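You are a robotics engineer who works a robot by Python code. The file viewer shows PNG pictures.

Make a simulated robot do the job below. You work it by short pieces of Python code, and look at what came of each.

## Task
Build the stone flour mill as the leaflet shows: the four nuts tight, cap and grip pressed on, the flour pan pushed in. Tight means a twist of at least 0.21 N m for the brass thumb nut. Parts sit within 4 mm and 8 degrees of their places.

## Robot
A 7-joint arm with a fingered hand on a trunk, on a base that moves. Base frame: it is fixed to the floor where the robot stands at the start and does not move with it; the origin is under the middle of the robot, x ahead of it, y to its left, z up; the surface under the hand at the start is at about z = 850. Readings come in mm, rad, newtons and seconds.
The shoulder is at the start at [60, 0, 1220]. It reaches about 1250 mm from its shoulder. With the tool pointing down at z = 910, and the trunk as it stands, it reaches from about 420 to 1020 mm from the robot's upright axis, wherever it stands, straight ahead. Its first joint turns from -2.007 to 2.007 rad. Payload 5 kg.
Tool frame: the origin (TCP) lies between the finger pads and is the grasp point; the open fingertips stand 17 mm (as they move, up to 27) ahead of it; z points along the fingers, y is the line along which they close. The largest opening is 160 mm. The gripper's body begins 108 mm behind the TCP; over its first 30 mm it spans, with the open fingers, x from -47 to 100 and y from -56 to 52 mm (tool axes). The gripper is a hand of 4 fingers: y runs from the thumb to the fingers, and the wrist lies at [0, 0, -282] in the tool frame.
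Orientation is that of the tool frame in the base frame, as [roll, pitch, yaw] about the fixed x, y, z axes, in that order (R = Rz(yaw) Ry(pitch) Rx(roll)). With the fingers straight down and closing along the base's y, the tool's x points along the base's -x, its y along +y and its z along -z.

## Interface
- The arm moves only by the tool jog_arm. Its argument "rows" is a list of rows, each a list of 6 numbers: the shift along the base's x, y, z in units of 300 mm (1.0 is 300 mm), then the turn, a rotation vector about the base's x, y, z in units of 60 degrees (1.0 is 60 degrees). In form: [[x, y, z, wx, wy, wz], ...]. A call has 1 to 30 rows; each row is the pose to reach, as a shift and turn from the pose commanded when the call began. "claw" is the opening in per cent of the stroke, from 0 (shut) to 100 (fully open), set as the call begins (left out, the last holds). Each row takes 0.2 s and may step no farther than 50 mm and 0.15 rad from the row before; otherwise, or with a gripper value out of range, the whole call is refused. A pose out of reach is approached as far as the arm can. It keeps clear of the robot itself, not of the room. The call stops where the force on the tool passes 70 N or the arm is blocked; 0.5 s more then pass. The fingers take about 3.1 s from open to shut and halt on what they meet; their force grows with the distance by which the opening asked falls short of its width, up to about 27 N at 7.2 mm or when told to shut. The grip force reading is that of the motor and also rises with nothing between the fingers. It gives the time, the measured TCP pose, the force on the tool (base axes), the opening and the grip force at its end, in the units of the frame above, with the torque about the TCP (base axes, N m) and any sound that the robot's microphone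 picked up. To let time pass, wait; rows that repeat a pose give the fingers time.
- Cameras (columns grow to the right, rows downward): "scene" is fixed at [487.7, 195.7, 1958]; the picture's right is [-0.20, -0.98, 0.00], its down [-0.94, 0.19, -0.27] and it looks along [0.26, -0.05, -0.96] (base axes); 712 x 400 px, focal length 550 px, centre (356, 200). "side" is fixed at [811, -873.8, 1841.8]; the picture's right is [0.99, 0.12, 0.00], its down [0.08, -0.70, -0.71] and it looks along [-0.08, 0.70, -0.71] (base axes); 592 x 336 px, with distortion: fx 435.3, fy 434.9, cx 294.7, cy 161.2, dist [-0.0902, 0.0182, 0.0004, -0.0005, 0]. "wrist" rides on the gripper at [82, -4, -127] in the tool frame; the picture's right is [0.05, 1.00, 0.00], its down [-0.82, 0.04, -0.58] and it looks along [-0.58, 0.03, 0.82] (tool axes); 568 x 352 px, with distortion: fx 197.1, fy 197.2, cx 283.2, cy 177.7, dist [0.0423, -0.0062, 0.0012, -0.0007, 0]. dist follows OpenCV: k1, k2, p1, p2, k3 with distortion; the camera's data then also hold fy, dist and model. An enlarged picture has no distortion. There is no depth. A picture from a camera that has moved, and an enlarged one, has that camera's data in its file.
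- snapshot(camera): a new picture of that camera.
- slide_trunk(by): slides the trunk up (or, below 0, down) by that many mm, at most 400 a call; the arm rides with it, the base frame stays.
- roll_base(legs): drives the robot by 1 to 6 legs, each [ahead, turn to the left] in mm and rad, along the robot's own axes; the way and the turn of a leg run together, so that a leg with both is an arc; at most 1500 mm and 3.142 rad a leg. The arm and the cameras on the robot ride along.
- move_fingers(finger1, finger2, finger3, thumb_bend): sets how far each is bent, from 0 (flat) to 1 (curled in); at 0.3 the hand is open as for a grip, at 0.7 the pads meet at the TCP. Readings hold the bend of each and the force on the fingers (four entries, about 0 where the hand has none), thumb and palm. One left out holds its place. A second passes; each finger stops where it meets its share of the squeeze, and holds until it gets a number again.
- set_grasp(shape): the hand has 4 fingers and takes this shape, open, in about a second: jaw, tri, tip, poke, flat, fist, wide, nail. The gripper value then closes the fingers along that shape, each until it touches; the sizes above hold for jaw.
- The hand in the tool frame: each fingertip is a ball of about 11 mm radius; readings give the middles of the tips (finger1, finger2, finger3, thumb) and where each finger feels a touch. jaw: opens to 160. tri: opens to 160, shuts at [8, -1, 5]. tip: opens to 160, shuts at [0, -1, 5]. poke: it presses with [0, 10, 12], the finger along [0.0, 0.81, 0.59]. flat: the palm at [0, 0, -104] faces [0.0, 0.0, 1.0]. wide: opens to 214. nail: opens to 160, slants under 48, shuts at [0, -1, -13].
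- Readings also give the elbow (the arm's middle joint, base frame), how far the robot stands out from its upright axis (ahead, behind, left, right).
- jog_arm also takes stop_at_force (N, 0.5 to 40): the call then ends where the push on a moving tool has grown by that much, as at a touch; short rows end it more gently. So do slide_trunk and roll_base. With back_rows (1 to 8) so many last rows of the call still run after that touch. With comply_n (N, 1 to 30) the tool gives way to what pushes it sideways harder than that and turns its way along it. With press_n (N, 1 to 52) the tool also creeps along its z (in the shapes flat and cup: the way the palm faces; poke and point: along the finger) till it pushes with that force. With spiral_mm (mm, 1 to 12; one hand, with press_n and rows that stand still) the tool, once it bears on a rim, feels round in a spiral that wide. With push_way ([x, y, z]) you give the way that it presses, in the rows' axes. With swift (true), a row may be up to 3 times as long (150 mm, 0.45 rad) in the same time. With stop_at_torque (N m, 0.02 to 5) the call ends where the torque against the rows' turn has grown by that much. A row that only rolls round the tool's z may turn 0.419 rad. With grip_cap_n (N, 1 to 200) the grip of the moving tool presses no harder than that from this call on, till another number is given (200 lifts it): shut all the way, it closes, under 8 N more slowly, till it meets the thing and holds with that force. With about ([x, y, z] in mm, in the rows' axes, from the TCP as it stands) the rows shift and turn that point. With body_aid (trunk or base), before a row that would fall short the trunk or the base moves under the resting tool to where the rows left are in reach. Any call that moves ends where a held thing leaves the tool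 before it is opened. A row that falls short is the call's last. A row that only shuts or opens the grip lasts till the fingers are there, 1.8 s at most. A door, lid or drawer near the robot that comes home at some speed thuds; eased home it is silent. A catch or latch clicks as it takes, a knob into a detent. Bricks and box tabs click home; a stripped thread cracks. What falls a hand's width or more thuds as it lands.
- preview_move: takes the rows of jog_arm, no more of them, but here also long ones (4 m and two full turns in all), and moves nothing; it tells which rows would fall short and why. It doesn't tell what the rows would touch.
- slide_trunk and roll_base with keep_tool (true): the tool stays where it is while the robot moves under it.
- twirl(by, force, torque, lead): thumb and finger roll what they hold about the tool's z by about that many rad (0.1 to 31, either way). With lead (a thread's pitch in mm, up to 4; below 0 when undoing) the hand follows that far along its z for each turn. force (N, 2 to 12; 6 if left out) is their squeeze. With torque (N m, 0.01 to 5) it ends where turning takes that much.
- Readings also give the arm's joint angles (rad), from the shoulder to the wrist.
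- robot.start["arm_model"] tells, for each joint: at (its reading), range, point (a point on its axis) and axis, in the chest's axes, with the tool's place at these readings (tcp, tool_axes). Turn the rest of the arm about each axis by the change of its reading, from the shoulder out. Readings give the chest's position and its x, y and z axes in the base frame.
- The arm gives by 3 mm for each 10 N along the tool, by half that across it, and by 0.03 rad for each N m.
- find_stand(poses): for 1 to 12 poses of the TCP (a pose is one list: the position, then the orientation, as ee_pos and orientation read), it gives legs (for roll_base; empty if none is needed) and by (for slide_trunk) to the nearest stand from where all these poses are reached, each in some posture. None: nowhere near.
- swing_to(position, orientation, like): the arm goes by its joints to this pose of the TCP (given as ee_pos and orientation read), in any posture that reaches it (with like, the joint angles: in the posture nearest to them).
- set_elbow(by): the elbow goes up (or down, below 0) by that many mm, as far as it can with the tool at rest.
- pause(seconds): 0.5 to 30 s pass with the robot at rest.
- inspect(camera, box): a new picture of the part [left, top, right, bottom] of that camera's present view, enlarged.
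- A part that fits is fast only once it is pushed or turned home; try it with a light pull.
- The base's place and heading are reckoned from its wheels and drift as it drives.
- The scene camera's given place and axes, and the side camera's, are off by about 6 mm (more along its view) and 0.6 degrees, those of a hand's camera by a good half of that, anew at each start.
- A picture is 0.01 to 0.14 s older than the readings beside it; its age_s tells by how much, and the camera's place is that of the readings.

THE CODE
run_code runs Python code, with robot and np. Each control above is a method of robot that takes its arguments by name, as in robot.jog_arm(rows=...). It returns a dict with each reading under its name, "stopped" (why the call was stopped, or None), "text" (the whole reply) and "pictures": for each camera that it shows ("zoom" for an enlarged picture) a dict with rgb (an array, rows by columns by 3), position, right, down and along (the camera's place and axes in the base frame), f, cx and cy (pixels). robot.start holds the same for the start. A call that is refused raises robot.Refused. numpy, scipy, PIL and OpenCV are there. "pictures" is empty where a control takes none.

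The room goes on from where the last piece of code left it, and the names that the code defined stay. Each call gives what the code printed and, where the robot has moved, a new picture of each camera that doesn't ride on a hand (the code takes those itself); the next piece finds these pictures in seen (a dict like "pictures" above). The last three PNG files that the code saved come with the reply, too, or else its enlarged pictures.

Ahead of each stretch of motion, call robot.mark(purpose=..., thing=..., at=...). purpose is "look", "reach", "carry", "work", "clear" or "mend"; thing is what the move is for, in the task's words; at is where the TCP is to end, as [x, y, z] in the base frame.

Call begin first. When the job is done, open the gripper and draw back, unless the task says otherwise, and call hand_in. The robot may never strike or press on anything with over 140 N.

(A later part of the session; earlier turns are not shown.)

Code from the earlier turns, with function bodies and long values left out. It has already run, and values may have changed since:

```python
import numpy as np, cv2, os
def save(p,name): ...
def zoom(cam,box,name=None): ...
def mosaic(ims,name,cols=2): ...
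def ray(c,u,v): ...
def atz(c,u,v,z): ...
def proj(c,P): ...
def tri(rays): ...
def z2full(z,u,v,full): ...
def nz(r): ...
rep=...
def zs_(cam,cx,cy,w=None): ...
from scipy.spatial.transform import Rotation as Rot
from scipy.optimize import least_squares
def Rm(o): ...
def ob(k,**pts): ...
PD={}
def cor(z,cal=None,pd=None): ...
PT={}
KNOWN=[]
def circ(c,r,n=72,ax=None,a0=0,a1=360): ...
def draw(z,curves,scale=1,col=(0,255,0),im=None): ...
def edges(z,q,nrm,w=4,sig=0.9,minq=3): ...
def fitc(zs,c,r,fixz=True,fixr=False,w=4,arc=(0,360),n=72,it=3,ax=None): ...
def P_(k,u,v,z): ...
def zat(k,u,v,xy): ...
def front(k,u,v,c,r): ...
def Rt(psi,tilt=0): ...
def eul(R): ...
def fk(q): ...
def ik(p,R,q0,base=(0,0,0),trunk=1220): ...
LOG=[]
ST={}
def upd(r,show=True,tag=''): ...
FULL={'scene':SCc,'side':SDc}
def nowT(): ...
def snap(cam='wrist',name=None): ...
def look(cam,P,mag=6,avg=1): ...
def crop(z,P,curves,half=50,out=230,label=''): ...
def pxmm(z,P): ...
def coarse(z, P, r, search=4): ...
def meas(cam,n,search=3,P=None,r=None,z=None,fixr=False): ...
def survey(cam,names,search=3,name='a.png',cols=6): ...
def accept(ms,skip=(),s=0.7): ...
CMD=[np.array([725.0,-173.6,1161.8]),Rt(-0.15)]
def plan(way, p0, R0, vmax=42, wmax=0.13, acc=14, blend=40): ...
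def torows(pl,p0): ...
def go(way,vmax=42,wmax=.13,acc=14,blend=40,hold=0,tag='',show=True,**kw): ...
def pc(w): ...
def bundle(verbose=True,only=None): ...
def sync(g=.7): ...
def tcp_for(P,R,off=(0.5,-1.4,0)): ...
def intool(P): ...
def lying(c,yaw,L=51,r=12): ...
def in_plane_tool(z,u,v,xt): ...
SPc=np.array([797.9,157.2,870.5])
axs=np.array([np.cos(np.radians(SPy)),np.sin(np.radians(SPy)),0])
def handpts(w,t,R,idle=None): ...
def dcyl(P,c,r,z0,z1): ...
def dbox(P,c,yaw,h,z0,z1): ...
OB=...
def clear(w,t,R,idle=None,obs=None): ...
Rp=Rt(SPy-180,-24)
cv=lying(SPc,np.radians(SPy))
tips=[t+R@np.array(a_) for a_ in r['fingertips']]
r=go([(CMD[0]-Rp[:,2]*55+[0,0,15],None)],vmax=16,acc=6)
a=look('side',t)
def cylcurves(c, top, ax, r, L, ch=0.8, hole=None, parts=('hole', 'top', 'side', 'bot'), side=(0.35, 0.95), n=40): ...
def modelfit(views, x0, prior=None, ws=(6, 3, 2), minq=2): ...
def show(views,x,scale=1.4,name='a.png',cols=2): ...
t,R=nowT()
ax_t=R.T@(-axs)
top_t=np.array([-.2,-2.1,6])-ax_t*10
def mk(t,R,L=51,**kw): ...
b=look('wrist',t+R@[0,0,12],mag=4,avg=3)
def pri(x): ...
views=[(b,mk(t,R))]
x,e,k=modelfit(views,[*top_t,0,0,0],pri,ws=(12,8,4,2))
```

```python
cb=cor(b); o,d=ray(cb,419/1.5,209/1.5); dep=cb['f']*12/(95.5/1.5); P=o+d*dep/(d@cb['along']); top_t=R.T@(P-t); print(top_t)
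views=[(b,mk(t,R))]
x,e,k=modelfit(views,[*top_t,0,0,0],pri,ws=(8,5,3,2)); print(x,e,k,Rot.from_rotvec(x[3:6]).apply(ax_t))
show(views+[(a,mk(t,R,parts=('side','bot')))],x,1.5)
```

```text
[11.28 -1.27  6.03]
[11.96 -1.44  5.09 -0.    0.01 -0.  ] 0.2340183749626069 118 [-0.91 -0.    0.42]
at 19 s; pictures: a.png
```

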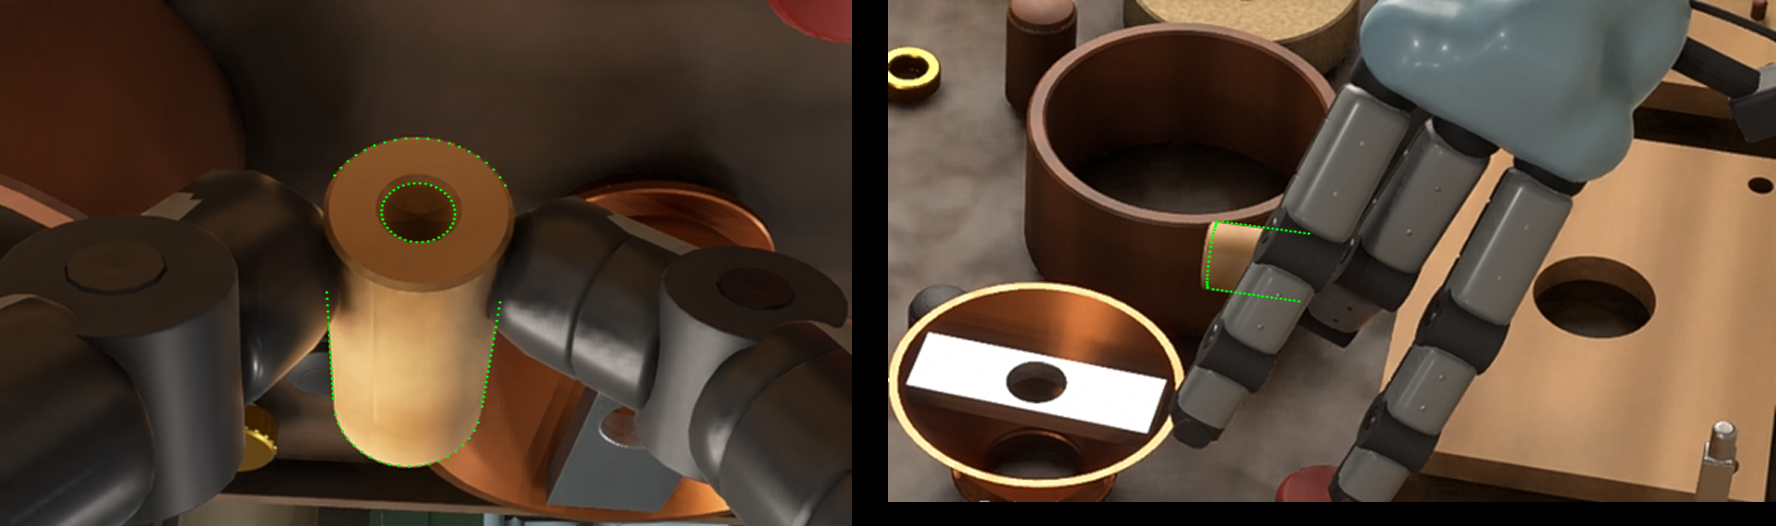

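```python
bundle(only=['p2NR','rodC','hop'])
KNOWN.append(('p2NR',np.array([np.nan,np.nan,882.5]),1.5))
bundle(only=['p2NR','rodA','rodB','rodC','rodD','hop','bFL'])
x,e,k=modelfit(views,x,pri,ws=(8,5,3,2)); HA=Rot.from_rotvec(x[3:6]).apply(ax_t); HT=x[:3].copy(); print(HT,HA.round(4),e)
def upright(psi,a):
    # tool orientation that makes the tool-frame direction a point straight down
    Q=Rot.align_vectors([[0,0,1]],[a])[0].as_matrix(); return Rt(psi)@Q
Rc=upright(-105,HA); print(Rc@HA)
HB=HT+HA*51
C_=PT['rodC']; x0=np.array([-np.cos(np.radians(-105)),-np.sin(np.radians(-105)),0])
hov=C_+x0*12+[0,0,25]-Rc@HB; print(hov)
way=[(CMD[0]+[0,-10,120],Rt(-175,-15)),(np.array([760,-90,1120.]),Rt(-120,45)),(hov,Rc)]
pl=plan(way,CMD[0],CMD[1],35,.13,9,70); rows=torows(pl,CMD[0]); print(len(rows),robot.preview_move(rows=[[float(a) for a in x_] for x_ in rows])['text'])
for n in 'ABCD': OB['rod'+n]=(lambda n:lambda P:dcyl(P,PT['rod'+n],4,858,PT['rod'+n][2]))(n)
print([min(v[0] for v in clear(20,p,Rot.from_rotvec(v_).as_matrix()@CMD[1],idle=[(38,-110),(70,-60),(88,-22),(95,5)]).values()) for p,v_ in pl])
end=np.array([C_[0],C_[1],864])-Rc@HB; print(end,clear(40,end,Rc,idle=[(38,-110),(70,-60),(88,-22),(95,5)]))
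```

```text
scene [-2.1  4.3  6.8] [-0.19  0.    0.17] sd [2.  2.  3.1]
side [-0.9 -0.6 -4.9] [-0.26  0.11 -0.04] sd [2.3 2.  3.7]
wrist [ 0.7  1.  -0.4] [-0.22 -0.02 -0.24] sd [0.8 1.7 1.7]
t11.8 [ 0.13 -0.33  0.19] [ 0.03  0.01 -0.  ]
t2.1 [0.27 0.11 0.92] [ 0.04  0.01 -0.04]
t6.4 [ 0.02 -2.07 -0.26] [-0.01  0.04  0.07]
t7.8 [-0.21  0.6  -0.25] [0.01 0.01 0.01]
w0 [ 0.33 -0.37 -0.32] [-0.   -0.04  0.01]
hop [738.6 111.5 910. ] sd [0.8 0.7 2.4] moved [-0.2  0.7 -0.1]
p2NR [873.8 141.9 880. ] sd [0.7 0.8 2.5] moved [ 0.   0.8 -0.2]
rodC [ 715.1 -206.4 1010.7] sd [0.9 0.9 2.3] moved [-0.1  0.2  0.1]
cost 26.0 122
scene [-2.1  3.6  6.3] [-0.18  0.01  0.18] sd [2.  1.9 3.1]
side [-0.7 -1.8 -4.8] [-0.26  0.11 -0.03] sd [2.3 1.6 3.7]
wrist [ 0.9  2.2 -1.4] [-0.22 -0.03 -0.24] sd [0.8 1.1 1.3]
t11.8 [-0.   -0.35  0.39] [ 0.03  0.   -0.  ]
t2.1 [0.26 0.04 0.85] [ 0.04  0.01 -0.04]
t6.4 [ 0.09 -2.01 -0.14] [-0.01  0.04  0.07]
t7.8 [-0.14  0.66 -0.07] [0.   0.01 0.01]
w0 [ 0.44 -0.43 -0.38] [-0.   -0.04  0.01]
bFL [758.7 -33.7 863. ] sd [0.8 0.8 1.5] moved [ 0.3 -0.   1.9]
hop [738.9 111.3 911.8] sd [0.7 0.7 1.3] moved [ 0.3 -0.2  1.8]
p2NR [874.  141.6 881.8] sd [0.7 0.7 1.3] moved [ 0.2 -0.3  1.9]
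rodA [ 627.6  -37.6 1012.4] sd [0.8 0.8 1.3] moved [ 0.4 -0.   1.7]
rodB [ 736.3  -52.2 1012.4] sd [0.7 0.7 1.3] moved [ 0.3 -0.   1.7]
rodC [ 715.4 -206.3 1012.4] sd [0.9 0.9 1.3] moved [0.3 0.2 1.7]
rodD [ 606.7 -191.5 1012.4] sd [1.  1.  1.3] moved [0.4 0.2 1.7]
cost 26.4 122
[12.1  -1.04  3.28] [-0.91 -0.    0.42] 0.22906254565510803
[ 0.  0. -1.]
[ 717.47 -202.71 1078.77]
21 every row is in reach
fingertips at the last pose, as now bent (base frame): [[813.0, -212.0, 1104.0], [735.0, -203.0, 1077.0], [806.0, -236.0, 1050.0], [695.0, -195.0, 1077.0]]
[32.8, 45.3, 64.9, 79.7, 81.9, 86.1, 89.4, 86.4, 85.4, 88.7, 95.4, 92.3, 88.0, 85.9, 87.0, 90.2, 99.0, 79.1, 63.8, 56.5, 54.3]
[ 714.37 -214.3   905.38] {'floor': (5.6, 2), 'ring': (395.1, 0), 'hopper': (255.8, 0), 'p2': (343.7, 3), 'knob': (272.7, 3), 'crank': (281.5, 3), 'nut4': (233.4, 3), 'shaft': (269.2, 3), 'cpin': (309.6, 3), 'rodA': (156.4, 0), 'rodB': (141.5, 0), 'rodC': (14.7, 1), 'rodD': (47.1, 0)}
at 19 s; pictures: scene, side
```

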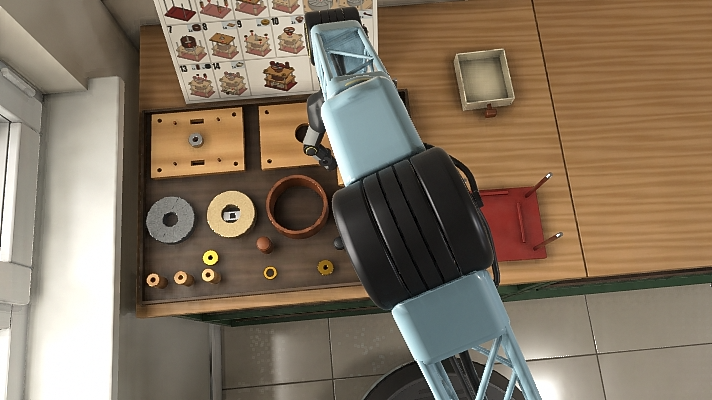

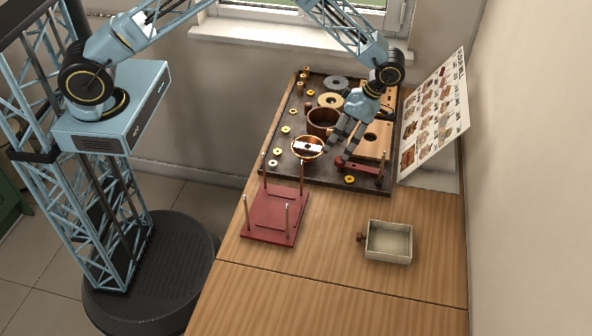

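```python
robot.mark(purpose='carry',thing='spacer',at=[float(a) for a in end])
r=go(way,vmax=35,acc=9,blend=70)
print(r['finger forces'],r['fingertips'],r.get('touch'),r['joint angles'],r['elbow'])
snap(name='c.png')
t,R=nowT()
m_w=survey('wrist',['rodA','rodB','rodC','rodD','bear','nut4','hop'],3,'b.png',8)
b=look('wrist',t+R@(HT+HA*35),mag=4,avg=2); a=look('side',t+[0,0,-30]); c=look('scene',t+[0,0,-30])
views=[(b,mk(t,R))]
x,e,k=modelfit(views,x,pri,ws=(8,5,3,2)); print(x,e,k,Rot.from_rotvec(x[3:6]).apply(ax_t))
show(views+[(a,mk(t,R)),(c,mk(t,R))],x,1.3)
```

```text
t 23.5 p [717.3, -204.9, 1078.2] psi -105.10 zax [0.2382, 0.8764, -0.4185] F [0.0, 0.1, 0.1] T [0.0, 0.0, 0.0] w 18.1 6.4 stop None
    touch: [-, [0.2, 10.1, 6.3], -, [0.2, -13.4, 5.5]] | joints allow a turn about the tool's z of: [4.189, -3.316]
    meas-cmd [-0.17 -2.19 -0.57] [-0.05 -0.19 -0.08]
[0.0, 5.6, 0.1, 0.0, 5.6, 0.0] [[29.0, 93.6, 5.2], [0.7, 16.7, 6.1], [-30.4, 93.9, 4.8], [-0.2, -24.5, 3.4]] [None, [0.2, 10.1, 6.3], None, [0.2, -13.4, 5.5]] [0.85, 0.75, 0.127, 1.813, 0.883, 1.401, -1.021] [418.6, -277.3, 1556.6]
wrist rodA [ 0.92 -2.83] r 3.01 e 0.23 k 72
wrist rodB [ 0.5  -3.02] r 3.00 e 0.08 k 72
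wrist rodC [ 0.63 -2.52] r 2.95 e 0.23 k 66
wrist rodD [-2.38  1.96] r 3.20 e 0.53 k 24
wrist bear [ 0.25 -1.88] r 13.34 e 0.31 k 72
wrist nut4 [-0.37 -3.61] r 4.26 e 0.23 k 62
wrist hop [ 0.29 -3.24] r 10.61 e 0.21 k 72
[10.68 -1.05  2.6   0.    0.    0.01] 0.27094278709795977 117 [-0.91 -0.01  0.41]
at 23 s; pictures: scene, side, c.png, b.png, a.png
```

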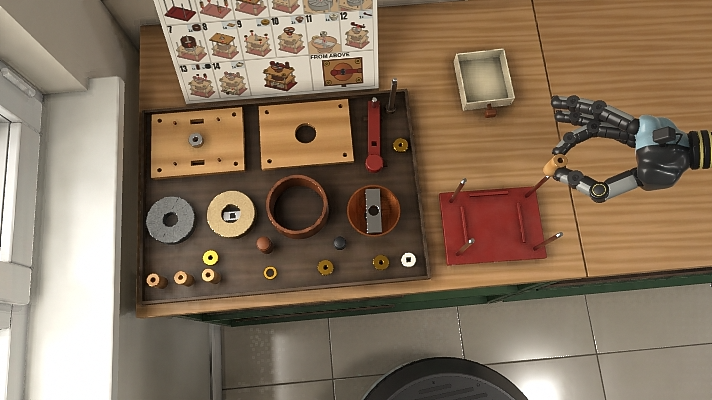

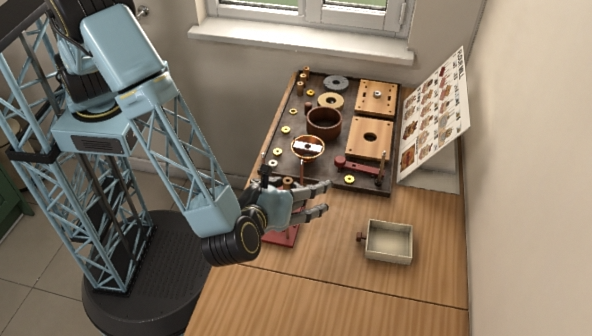

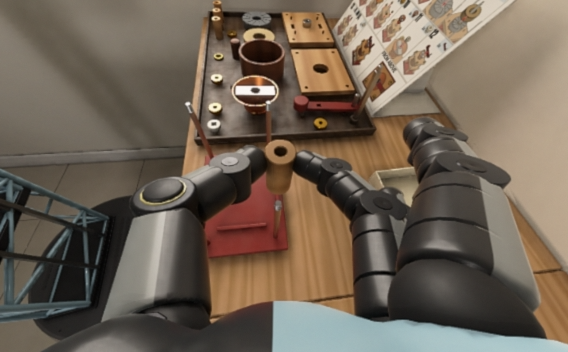

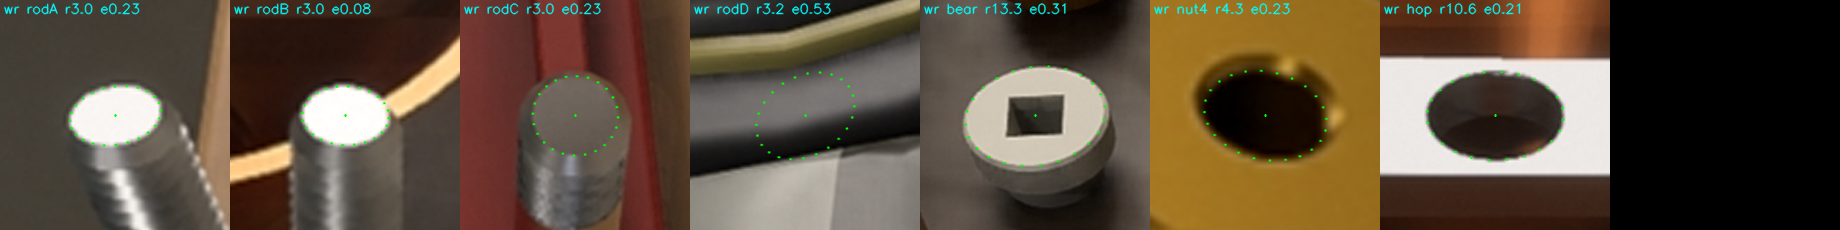

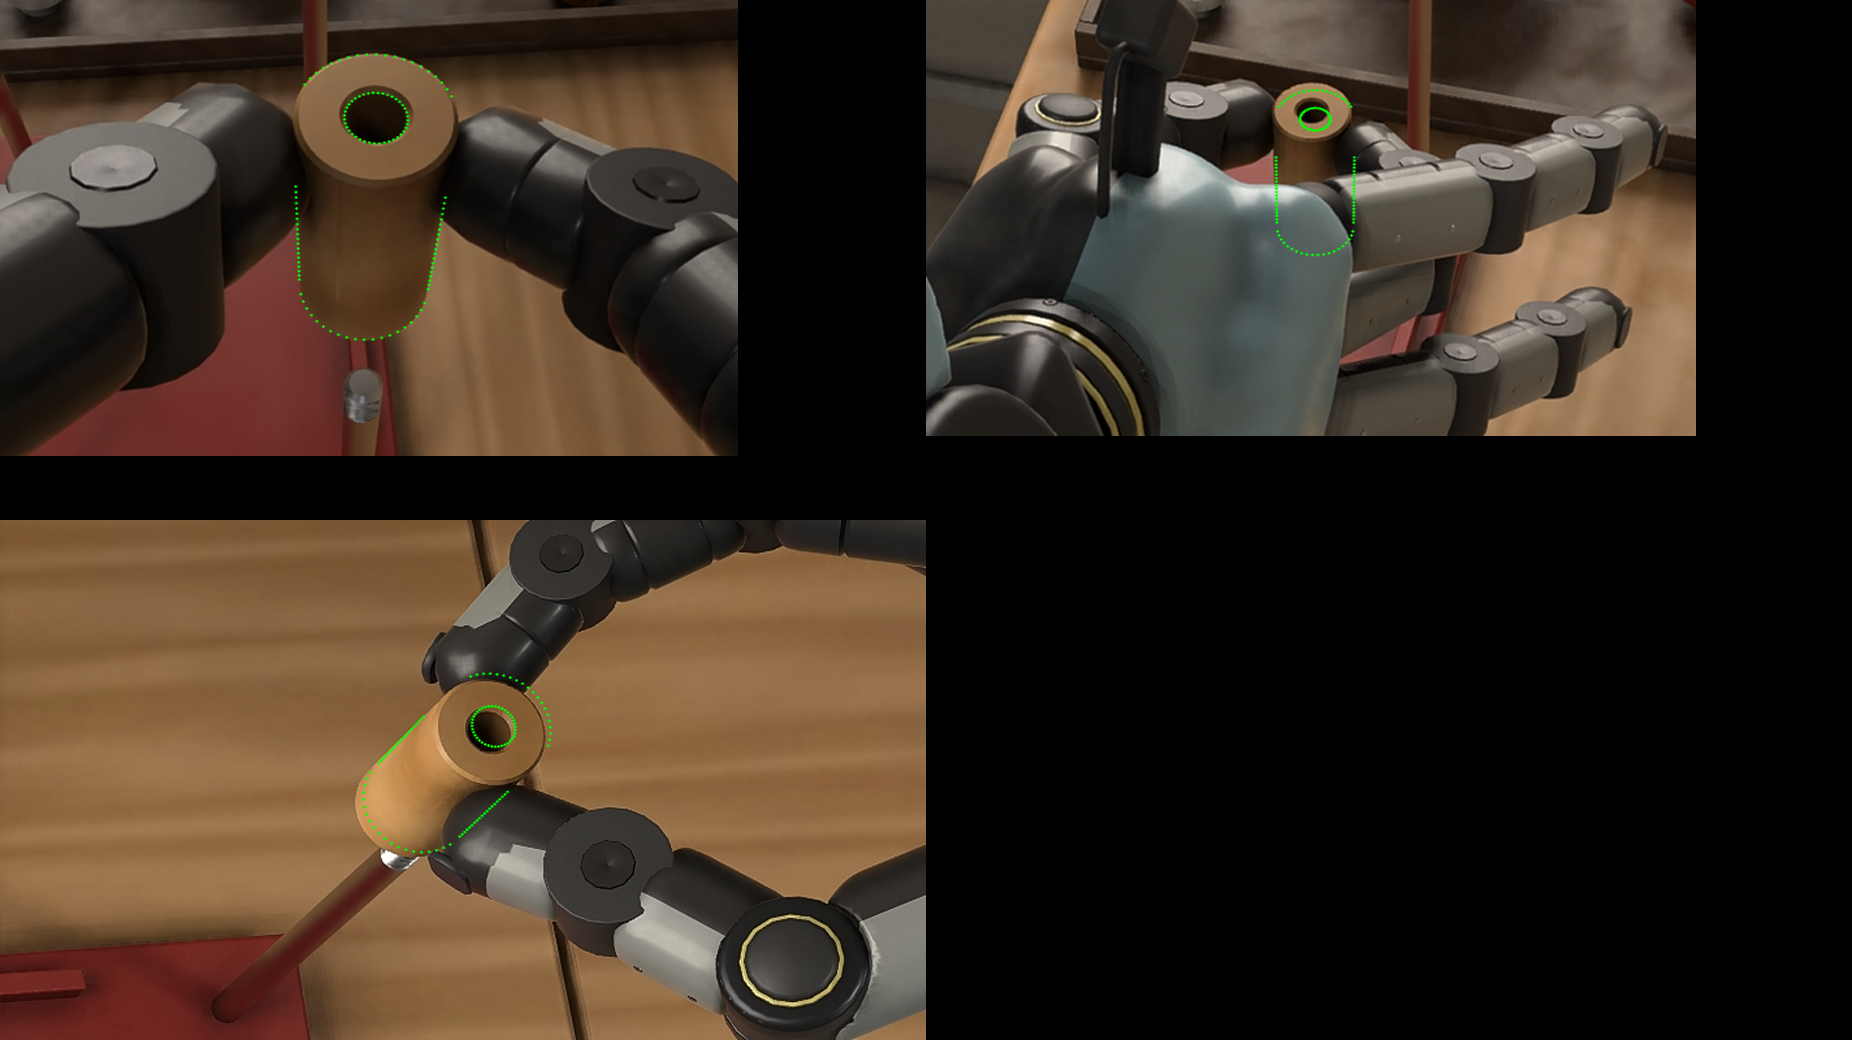

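```python
accept({k:m_w[k] for k in ['rodA','rodB','hop']},s=.5); accept({k:m_w[k] for k in ['rodC']},s=1.0)
mm=survey('wrist',['p2NR','p2FR','p2NL','p2FL','p1NR','p1FR','p2C'],4,'b.png',8); accept({k:v for k,v in mm.items() if v['k']>65 and v['e']<.3},s=.6)
ms=survey('side',['rodA','rodB'],1.5,None); accept(ms,s=.6)
SP0=np.array([1.2,1.2,1.2,.0015,.0015,.0015])
bundle(only=['rodA','rodB','rodC','rodD'])
def nowTc():
    t,R=nowT(); e=PD.get('t%.1f'%ST['clock'])
    return (t,R) if e is None else (t+e[:3],Rot.from_rotvec(e[3:]).as_matrix()@R)
t,R=nowTc(); print('true-cmd',t-CMD[0])
def mk2(t,R,**kw):
    return lambda x,c: cylcurves(c,t+R@x[:3],R@Rot.from_rotvec(x[3:6]).apply(ax_t),x[6],x[7],hole=(4.6,.8),**kw)
views=[(b,mk2(t,R)),(a,mk2(t,R,parts=('hole','top'))),(c,mk2(t,R,parts=('hole','top','bot')))]
x2,e,k=modelfit(views,[*x,12,51],lambda y:np.concatenate([pri(y),[(y[6]-12)/.3,(y[7]-51)/1]]),ws=(5,3,2,2)); print(x2,e,k)
A_=R@Rot.from_rotvec(x2[3:6]).apply(ax_t); T_=t+R@x2[:3]; B_=T_+A_*x2[7]; print('axis',A_.round(4),'top',T_,'foot',B_,'foot-rod',B_-PT['rodC'])
show(views,x2,1.2)
```

```text
wrist p2NR [-0.39 -3.67] r 4.72 e 0.22 k 72
wrist p2FR [-1.3  -4.14] r 4.67 e 0.03 k 72
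wrist p2NL [-0.61 -4.48] r 4.65 e 0.03 k 72
wrist p2FL [-1.39 -5.26] r 4.63 e 0.13 k 72
wrist p1NR [-0.64 -5.3 ] r 4.48 e 0.02 k 72
wrist p1FR [-1.57 -5.65] r 4.45 e 0.13 k 72
wrist p2C [-0.79 -4.43] r 22.42 e 0.24 k 72
side rodA [-0.24 -0.15] r 3.08 e 0.22 k 72
side rodB [-0.09 -0.15] r 3.15 e 0.02 k 72
scene [-1.9  3.7  5.9] [-0.2 -0.   0.1] sd [1.9 1.7 3.2]
side [ 0.9 -0.9 -5.6] [-0.25  0.04 -0.07] sd [1.7 1.3 3.8]
wrist [ 0.4  1.6 -0.9] [-0.2   0.03 -0.31] sd [0.7 0.8 1.3]
t11.8 [-0.06 -0.71  0.32] [ 0.01  0.02 -0.01]
t2.1 [0.53 0.07 1.09] [ 0.03 -0.   -0.05]
t23.5 [-0.53  0.63  0.35] [ 0.02 -0.06  0.03]
t6.4 [ 0.27 -2.11 -0.13] [-0.01  0.04  0.06]
t7.8 [ 0.    0.58 -0.09] [0.01 0.01 0.  ]
w0 [ 0.6  -0.55 -0.19] [ 0.   -0.06 -0.  ]
rodA [ 627.4  -38.  1011.6] sd [0.8 0.7 1. ] moved [-0.2 -0.4 -0.8]
rodB [ 736.3  -52.5 1011.6] sd [0.7 0.7 1. ] moved [-0.  -0.2 -0.8]
rodC [ 715.6 -206.8 1011.6] sd [0.8 0.8 1. ] moved [ 0.2 -0.6 -0.8]
rodD [ 606.7 -192.1 1011.6] sd [0.9 0.9 1. ] moved [ 0.1 -0.6 -0.8]
cost 27.9 131
true-cmd [-0.71 -1.57 -0.22]
[10.9  -1.58  3.24  0.    0.01  0.   11.97 52.  ] 0.25698856292644306 233
axis [-0. -0. -1.] top [ 717.15 -196.61 1087.08] foot [ 717.11 -196.69 1035.09] foot-rod [ 1.47 10.15 23.49]
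at 23 s; pictures: b.png, a.png
```

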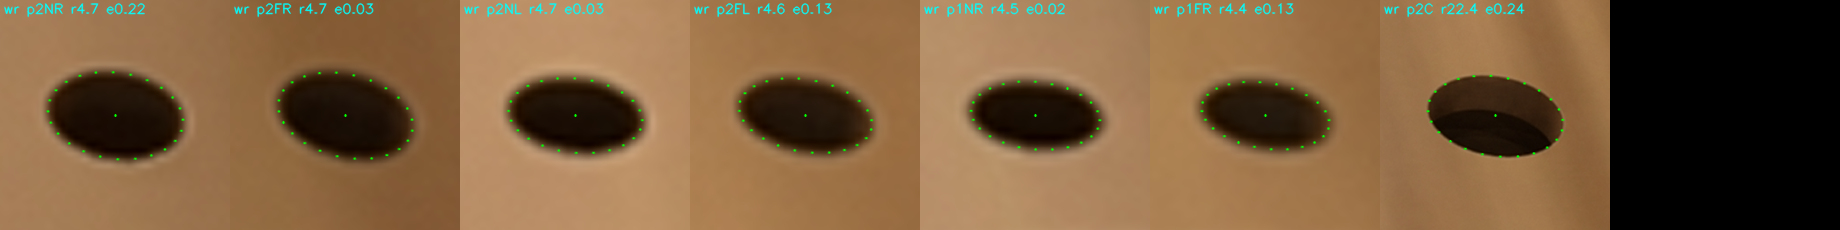

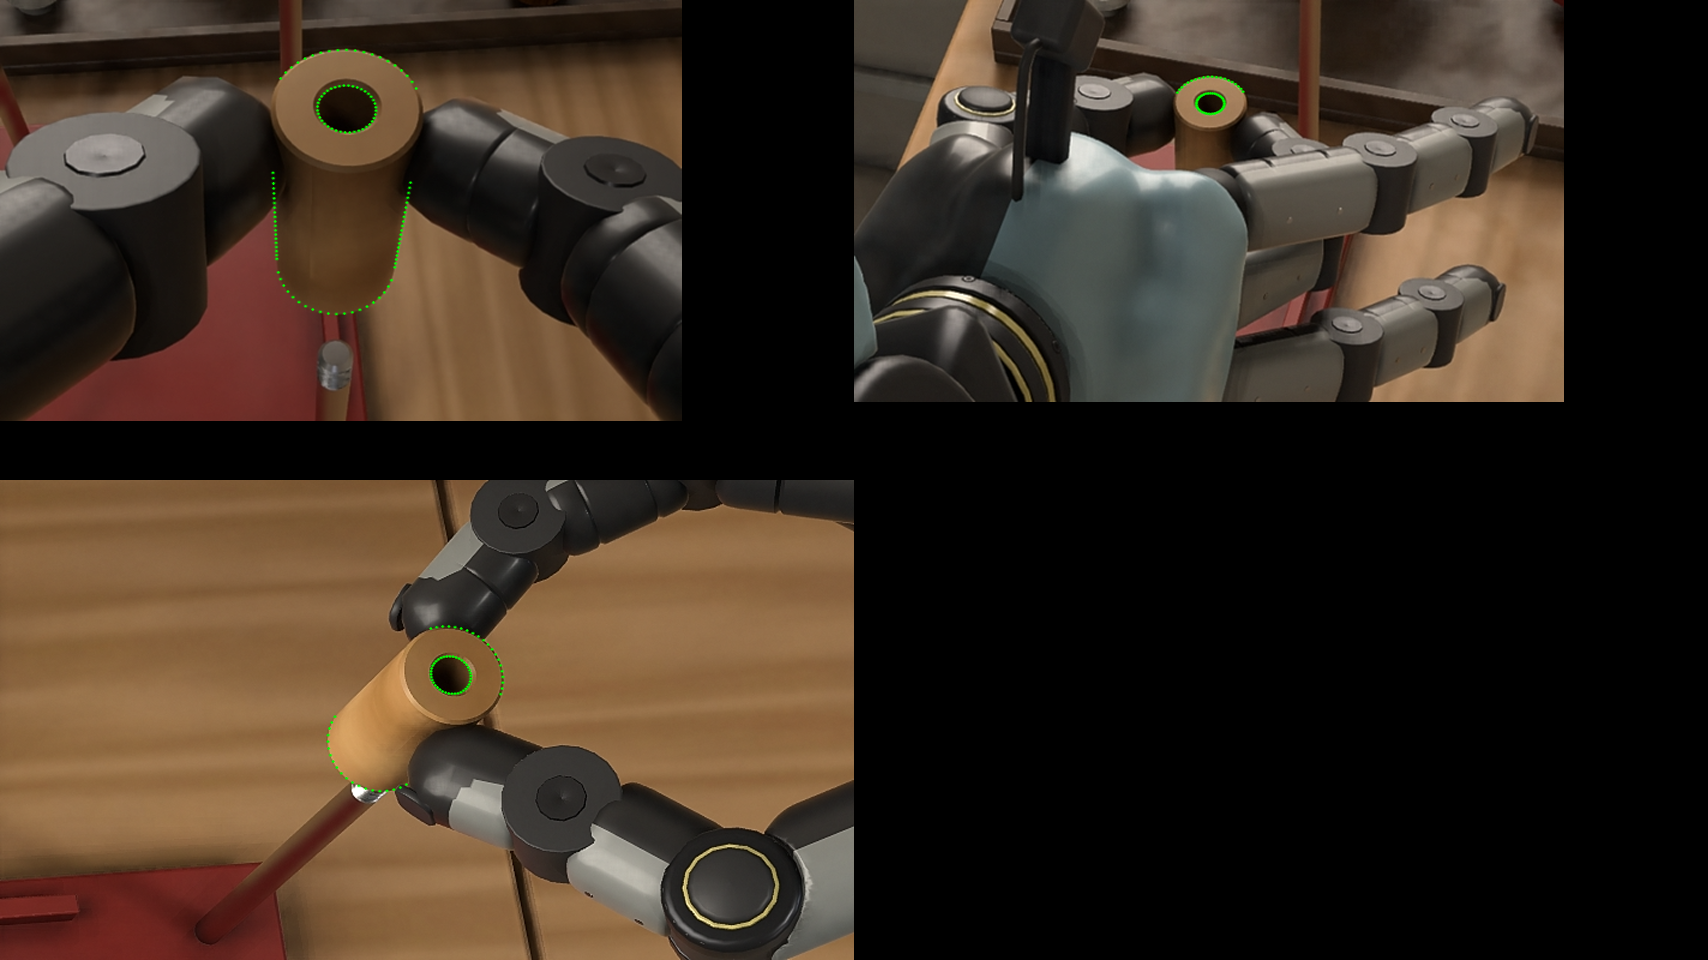

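```python
d=PT['rodC']-B_
r=go([(CMD[0]+[d[0],d[1],-12],None),(CMD[0]+[d[0],d[1],d[2]+3],None)],vmax=10,acc=4,blend=6)
t,R=nowT(); Tn=T_+[d[0],d[1],d[2]+3]
a=look('side',Tn); c=look('scene',Tn)
fw_=lambda parts:(lambda x,c: cylcurves(c,x[:3],np.array([x[3],x[4],-1.]),12,52,hole=(4.6,.8),parts=parts))
views=[(a,fw_(('hole','top'))),(c,fw_(('hole','top','bot')))]
y,e,k=modelfit(views,[*Tn,0,0],lambda y:y[3:5]/.01,ws=(5,3,2)); print(y,y[:3]-Tn,e,k)
show(views,y,1.1)
```

```text
t 25.0 p [716.1, -214.4, 1058.5] psi -105.16 zax [0.2391, 0.8762, -0.4185] F [1.0, 0.5, 0.7] T [-0.02, -0.02, 0.0] w 17.8 6.5 stop None
    touch: [-, [0.4, 9.4, 6.0], -, [-0.1, -14.1, 5.7]] | joints allow a turn about the tool's z of: [4.189, -3.316]
    meas-cmd [ 0.1  -1.55  0.22] [-0.05 -0.19 -0.14]
[ 715.54 -205.68 1067.36    0.     -0.  ] [-0.13  1.07  0.77] 0.20705575726238515 121
at 25 s; pictures: scene, side, a.png
```

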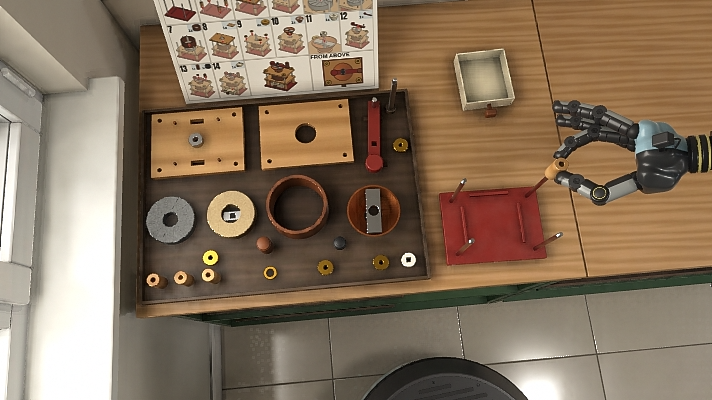

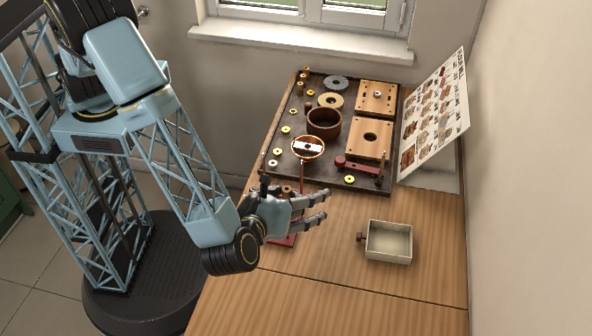

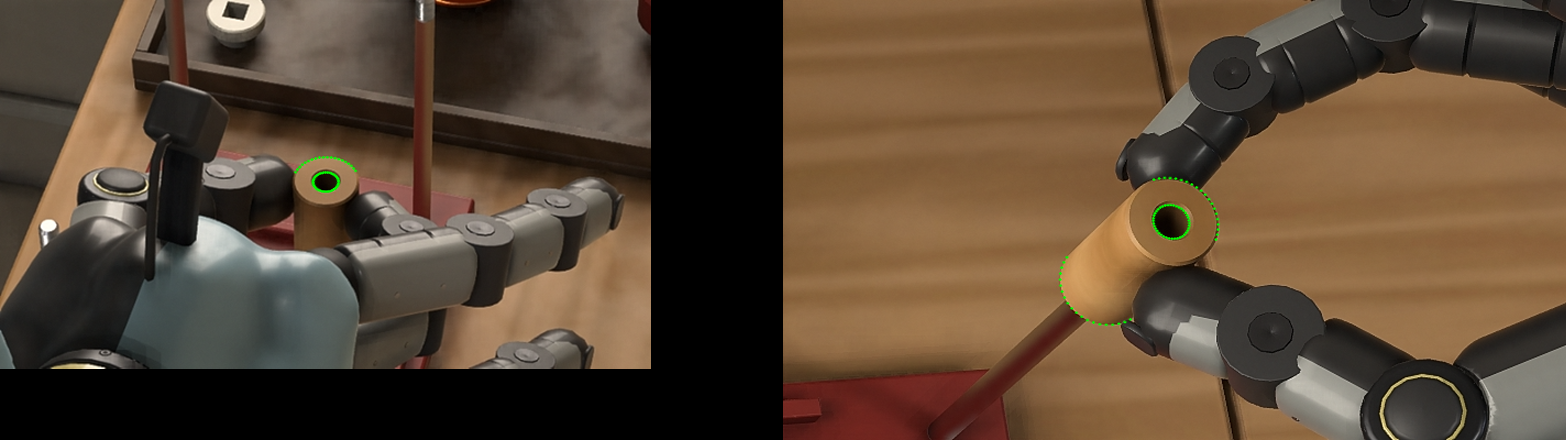

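```python
p=CMD[0]+[0.1,-0.8,0]
r=go([(p+[0,0,-2],None),(p+[0,0,-30],None)],vmax=5,acc=3,blend=1,stop_at_force=3.5)
if not r['stopped']:
    dz=862.3+2-(y[2]-52)
    r=go((p+[0,0,dz],None),vmax=18,acc=6)
    print(r['finger forces'],r.get('touch'))
t,R=nowT(); a=look('side',t); c=look('scene',t); mosaic([a,c],'a.png')
```

```text
t 27.0 p [716.5, -214.4, 1028.0] psi -105.16 zax [0.2391, 0.8762, -0.4185] F [0.0, 0.1, 0.4] T [-0.02, 0.0, 0.01] w 17.8 6.6 stop None
    touch: [-, [-0.2, 9.5, 7.0], -, [-0.1, -14.2, 4.5]] | joints allow a turn about the tool's z of: [4.363, -3.316]
    meas-cmd [ 0.4  -0.75 -0.28] [-0.05 -0.19 -0.14]
 t 29.5 p [715.9, -215.3, 907.8] psi -105.04 zax [0.2375, 0.8775, -0.4167] F [0.3, -0.6, 3.4] T [0.02, -0.02, -0.02] w 18.6 10.2 stop None
    touch: [-, [-0.3, 9.1, 6.2], -, [0.4, -14.2, 5.1]] | joints allow a turn about the tool's z of: [4.363, -3.142]
    meas-cmd [-0.2  -1.65  0.59] [ 0.06 -0.22 -0.02]
[0.0, 6.7, 0.0, 0.0, 6.6, 0.0] [None, [-0.3, 9.1, 6.2], None, [0.4, -14.2, 5.1]]
at 29 s; pictures: scene, side, a.png
```

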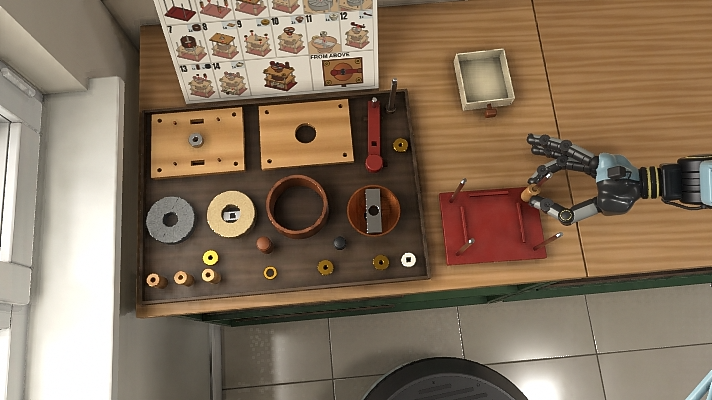

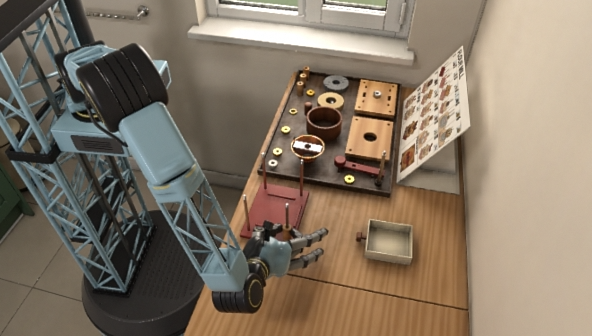

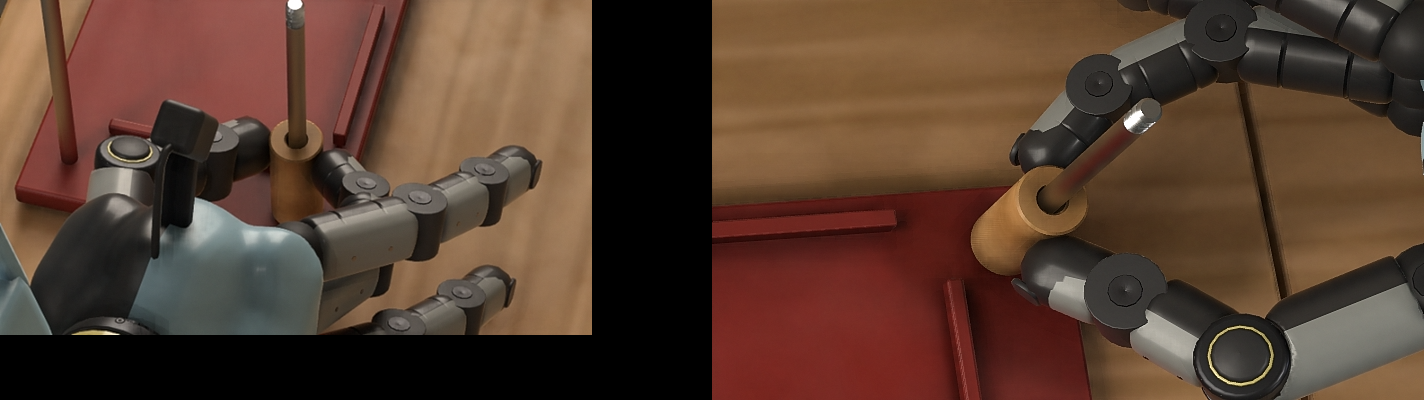

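```python
def go2(way,pre=0,vmax=42,wmax=.13,acc=11,blend=40,hold=0,tag='',show=True,**kw):
    if not isinstance(way,list): way=[way]
    p0,R0=CMD[0].copy(),CMD[1].copy()
    pl=[(p0,np.zeros(3))]*pre+plan(way,p0,R0,vmax,wmax,acc,blend); pl+=[pl[-1]]*hold
    assert len(pl)<=30,len(pl)
    r=robot.jog_arm(rows=[[float(a) for a in x] for x in torows(pl,p0)],**kw); upd(r,False)
    Rn=Rot.from_rotvec(pl[-1][1]).as_matrix()@R0
    if r['stopped'] or any(k in kw for k in('press_n','comply_n')):
        CMD[0]=np.array(r['ee_pos'],float); CMD[1]=Rn if (np.linalg.norm(pl[-1][1])<.02 and 'comply_n' not in kw) else Rm(r['orientation'])
    else: CMD[0]=pl[-1][0].copy(); CMD[1]=Rn
    if show: rep(r,tag,pl[-1][0],Rn)
    return r
def rep(r,tag='',p=None,Rn=None):
    R=Rm(r['orientation']); psi=np.degrees(np.arctan2(-R[0,1],R[1,1]))
    s='%s t%.1f p%s psi %.1f F%s T%s w%.1f g%.1f ff%s'%(tag,r['clock'],r['ee_pos'],psi,r.get('mean force',r['wrist_force']),r['ft_torque'],r['grip_width'],r['grip_force'],r['finger forces'])
    if p is not None: s+=' err%s %s'%(np.round(np.array(r['ee_pos'])-p,1),np.round(np.degrees(Rot.from_matrix(R@Rn.T).as_rotvec()),2))
    if r['stopped']: s+=' STOP: '+str(r['stopped'])
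    ex=[l for l in r['text'].split('\n') if l.split(':')[0] not in ('clock','ee_pos','orientation','wrist_force','ft_torque','grip_width','grip_force','shape','bend','finger forces','fingertips','joint angles','elbow','trunk travel left (down, up)','robot x, y, heading','stands out','chest position','chest axes','mean force',"joints allow a turn about the tool's z of")]
    print(s,' | '.join(ex))
go=go2
def mark(purpose,thing,at): robot.mark(purpose=purpose,thing=thing,at=[round(float(a),1) for a in at])
CMD[0]=CMD[0]+[0,-.8,0]
mark('clear','spacer',CMD[0]+[0,0,165])
back=np.array([Rc[0,2],Rc[1,2],0])*-1
r=go([(CMD[0]+back*22+[0,0,25],None),(CMD[0]+back*25+[0,0,150],None)],pre=3,claw=pc(64),blend=25,acc=12)
s=PT['sp3']; Rv=Rt(-97.8)
mark('reach','spacer',[s[0],s[1],910])
r=go([(CMD[0]+[0,40,45],Rt(-103,58)),([s[0],s[1]-30,1075],Rv),(tcp_for([s[0],s[1],965],Rv,(0,-.5,0)),None)],blend=[40,80],acc=9)
snap(name='c.png')
m_w=survey('wrist',['sp3','sp2','nut1','wash','run','nut2','hop','p1NR','p1FR','p2NL'],4,'b.png',8)
```

```text
t33.4 p[710.6, -238.3, 1057.5] psi -104.9 F[0.0, 0.0, 0.1] T[0.0, -0.04, 0.01] w63.1 g0.0 ff[0.1, 0.1, 0.0, 0.0, 0.0, 0.1] err[ 0.4 -1.9  0.3] [-0.15 -0.09  0.08] 
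 t38.5 p[679.1, 441.7, 964.5] psi -97.8 F[0.7, 0.7, -0.1] T[-0.02, -0.02, -0.02] w63.4 g0.1 ff[0.0, 0.0, 0.0, 0.0, 0.0, 0.0] err[-0.5 -2.7 -0.5] [-0.06 -0.03  0.02] 
wrist sp3 [0.08 3.12] r 4.53 e 0.21 k 72
wrist sp2 [0.05 2.85] r 4.54 e 0.08 k 72
wrist nut1 [-0.29  2.81] r 4.33 e 0.05 k 72
wrist wash [0.06 2.98] r 8.30 e 0.07 k 72
wrist run [-0.52  2.88] r 19.08 e 0.28 k 53
wrist nut2 [0.31 3.92] r 4.24 e 0.27 k 68
wrist hop [-0.18  5.01] r 10.32 e 0.24 k 70
wrist p1NR [-0.62  0.36] r 4.81 e 0.49 k 31
wrist p1FR [-0.57  2.77] r 4.75 e 0.13 k 72
wrist p2NL [ 0.3  -2.94] r 6.10 e 0.37 k 16
at 38 s; pictures: scene, side, c.png, b.png
```

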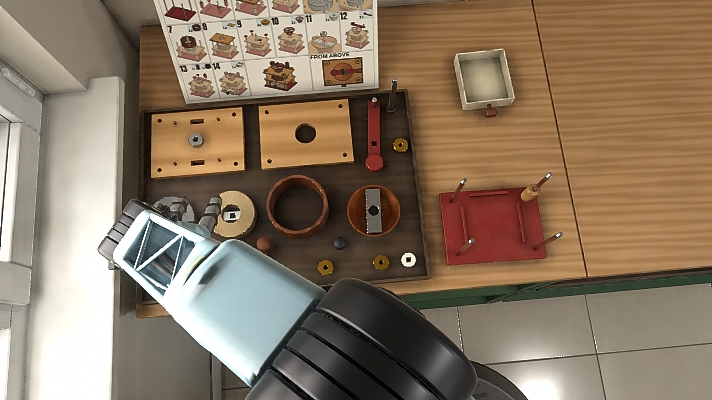

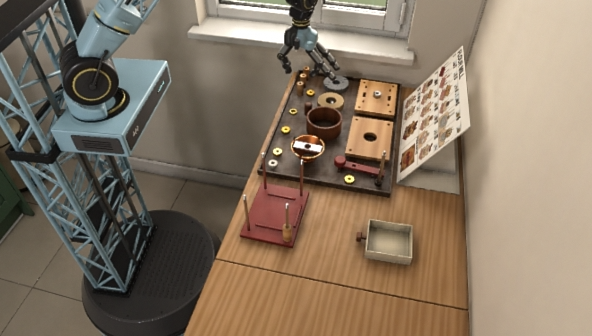

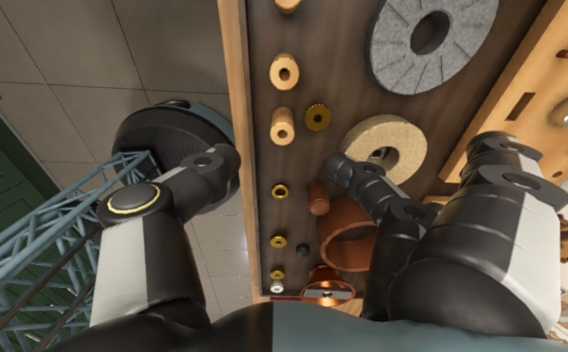

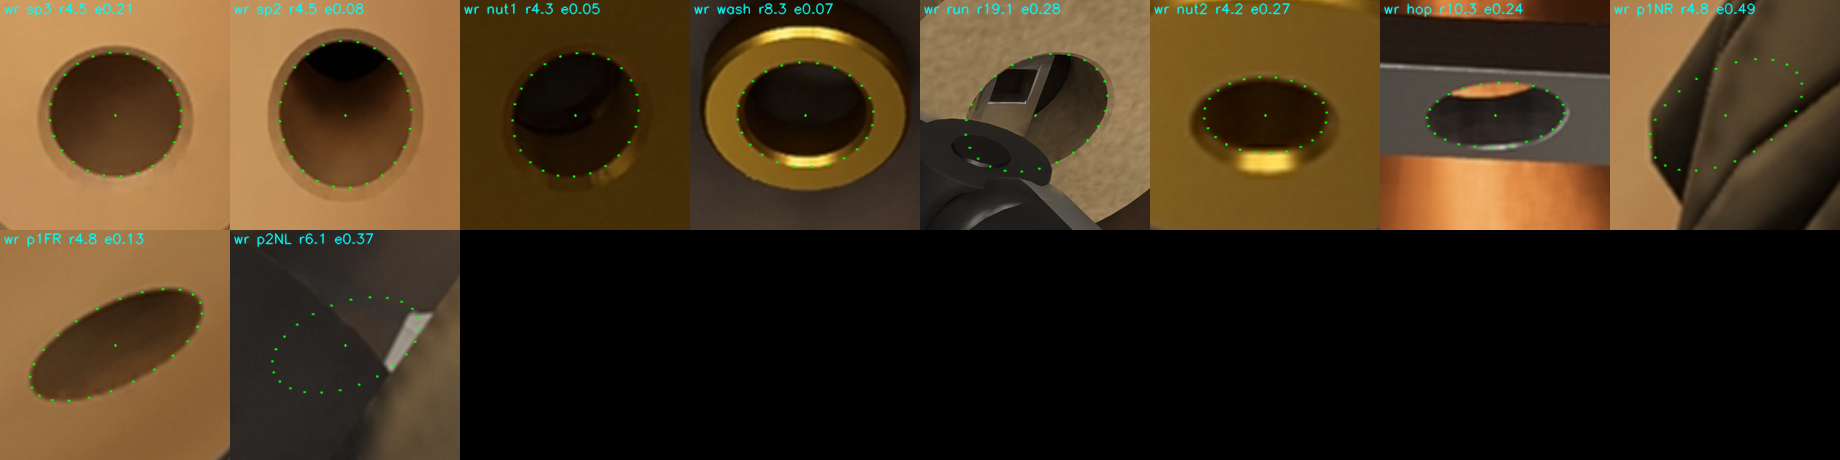

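```python
p_old=FULL['wrist']['position']; z=snap(); print(p_old,z['position'],z['age_s'])
m_w=survey('wrist',['sp3','sp2','nut1','wash','p1FR'],4,None)
print(robot.snapshot(camera='wrist').keys())
for L in LOG[1:]:
    t,R,_=fk(L['joint angles']); A=np.array(L['chest axes']).T; print(L['clock'],np.round(A@t+np.array(L['chest position'])-np.array(L['ee_pos']),1),L['joint angles'][0],L['chest axes'][0])
```

```text
[ 686.4  525.9 1090.5] [ 686.4  525.9 1090.5] 0.101
wrist sp3 [0.08 3.12] r 4.53 e 0.01 k 72
wrist sp2 [0.05 2.85] r 4.54 e 0.08 k 72
wrist nut1 [-0.28  2.81] r 4.33 e 0.07 k 72
wrist wash [0.06 2.98] r 8.30 e 0.03 k 72
wrist p1FR [-0.57  2.77] r 4.75 e 0.24 k 72
dict_keys(['stopped', 'text', 'taken', 'pictures'])
2.1 [-2.6 -0.2  0.2] 0.606 [1.0, -0.0012, -0.0001]
6.4 [-0.4  1.3  1.1] -0.185 [1.0, -0.0012, 0.0]
7.8 [-0.2 -0.8 -0. ] -0.194 [1.0, -0.0012, 0.0001]
11.8 [-0.5  0.6  0. ] -0.337 [1.0, -0.0012, -0.0002]
14.3 [0.2 0.1 0.2] -0.34 [1.0, -0.0012, 0.0]
15.5 [-0.6 -0.6  0.8] -0.339 [1.0, -0.0011, 0.0001]
17.0 [-0.5  1.4 -0.6] -0.344 [1.0, -0.0012, -0.0001]
18.9 [-0.5  1.  -0.5] -0.337 [1.0, -0.0012, -0.0002]
23.5 [-0.3 -0.6  1.4] 0.85 [1.0, -0.0012, 0.0]
25.0 [-0.9  0.1  1.2] 0.857 [1.0, -0.0012, -0.0001]
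27.0 [-1.1 -0.4  0.6] 0.859 [1.0, -0.0012, -0.0001]
29.5 [-1.1  0.7  0.2] 0.853 [1.0, -0.0012, 0.0]
33.4 [0.2 1.3 0.3] 0.874 [1.0, -0.0012, -0.0002]
38.5 [0.6 0.8 0.9] -0.586 [1.0, -0.0011, -0.0001]
at 38 s; pictures: 260_zoom.png, 261_zoom.png, 262_zoom.png
```

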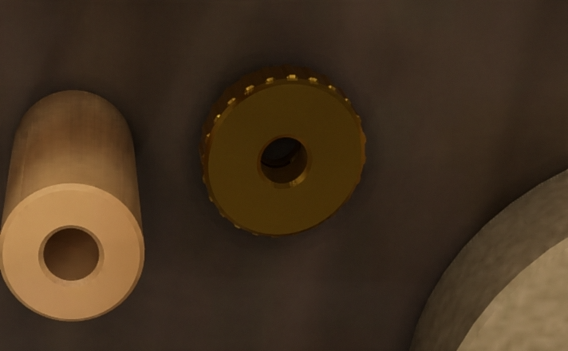

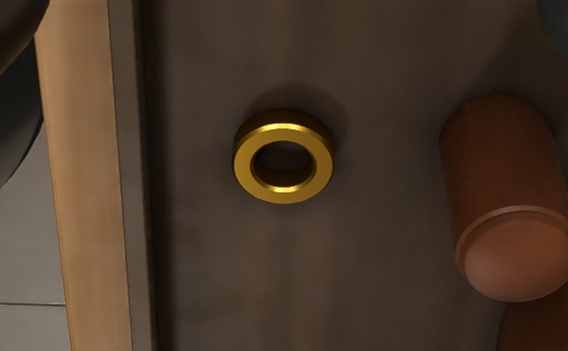

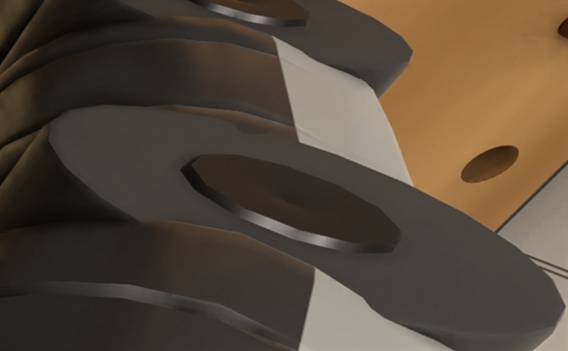

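```python
accept({k:m_w[k] for k in ['sp3','sp2','wash','p1FR']},s=.8); accept({k:m_w[k] for k in ['nut1']},s=1.3)
mm=survey('wrist',['bed','sp1'],4,None); accept({k:v for k,v in mm.items() if v['k']>55 and v['e']<.3},s=1.)
bundle(only=['sp1','sp2','sp3','rodA','rodB','rodC','rodD'])
t,R=nowTc(); print('true-cmd',t-CMD[0])
CMD[0]=CMD[0]+.6*(t-CMD[0])
s=PT['sp3']
r=go((tcp_for([s[0],s[1],s[2]-1],Rv,(0,-.5,0)),None),vmax=14,acc=6)
def locate(P,r,search=4,mag=5,name=None):
    # horizontal circle at known height, seen by the wrist camera; result in the tool frame
    z=look('wrist',P,mag=mag); m=meas('wrist','x',search,P=P,r=r,z=z); t,R=nowTc()
    if name: save(m['im'],name)
    return R.T@(m['x'][:3]-t),m
q,m=locate(s,4.6,name='b.png'); print(q,m['x'],m['e'],m['k'])
t,R=nowTc(); save(look('wrist',t,mag=2.5),'a.png')
```

```text
wrist bed [-0.36  2.63] r 14.92 e 0.19 k 72
scene [-2.3  3.5  3.3] [-0.23 -0.01  0.11] sd [1.9 1.6 2.8]
side [ 0.5 -0.9 -8.1] [-0.24  0.05 -0.07] sd [1.6 1.3 3.3]
wrist [ 0.2  1.8 -1.4] [-0.19  0.03 -0.31] sd [0.7 0.8 1.2]
t11.8 [-0.09 -0.23 -0.  ] [ 0.01  0.02 -0.01]
t2.1 [0.34 0.08 1.21] [ 0.05 -0.   -0.06]
t23.5 [-0.54  0.56  0.4 ] [ 0.02 -0.06  0.03]
t38.5 [-0.01 -1.25  0.31] [0.01 0.02 0.01]
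t6.4 [ 0.54 -1.47 -0.39] [-0.02  0.05  0.05]
t7.8 [ 0.25  1.23 -0.47] [0.01 0.01 0.  ]
w0 [ 0.14 -0.51 -0.07] [ 0.02 -0.06 -0.01]
rodA [ 627.   -37.8 1011.6] sd [0.7 0.7 1. ] moved [-0.4  0.2  0. ]
rodB [ 736.1  -52.4 1011.6] sd [0.7 0.7 1. ] moved [-0.2  0.1  0. ]
rodC [ 715.4 -207.1 1011.6] sd [0.7 0.8 1. ] moved [-0.3 -0.2  0. ]
rodD [ 606.2 -192.3 1011.6] sd [0.9 0.9 1. ] moved [-0.5 -0.2  0. ]
sp1 [690.7 549.5 910.1] sd [1.  1.5 1. ] moved [-0.2  1.8 -0.3]
sp2 [684.8 497.8 910.1] sd [0.9 1.3 1. ] moved [-0.2  1.7 -0.3]
sp3 [678.9 446.1 910.1] sd [0.9 1.2 1. ] moved [-0.2  1.6 -0.3]
cost 29.5 137
true-cmd [-0.49 -4.   -0.19]
 t40.2 p[678.7, 447.1, 909.3] psi -97.8 F[0.4, 0.7, -0.4] T[0.0, -0.01, -0.01] w63.4 g0.0 ff[0.1, 0.1, 0.1, 0.0, 0.0, 0.1] err[-0.7  1.1  0.2] [-0.05  0.04  0.02] 
[-1.61  0.25 -0.8 ] [678.73 445.47 910.1    4.61] 0.21545571705646566 70
at 40 s; pictures: scene, side, b.png, a.png
```

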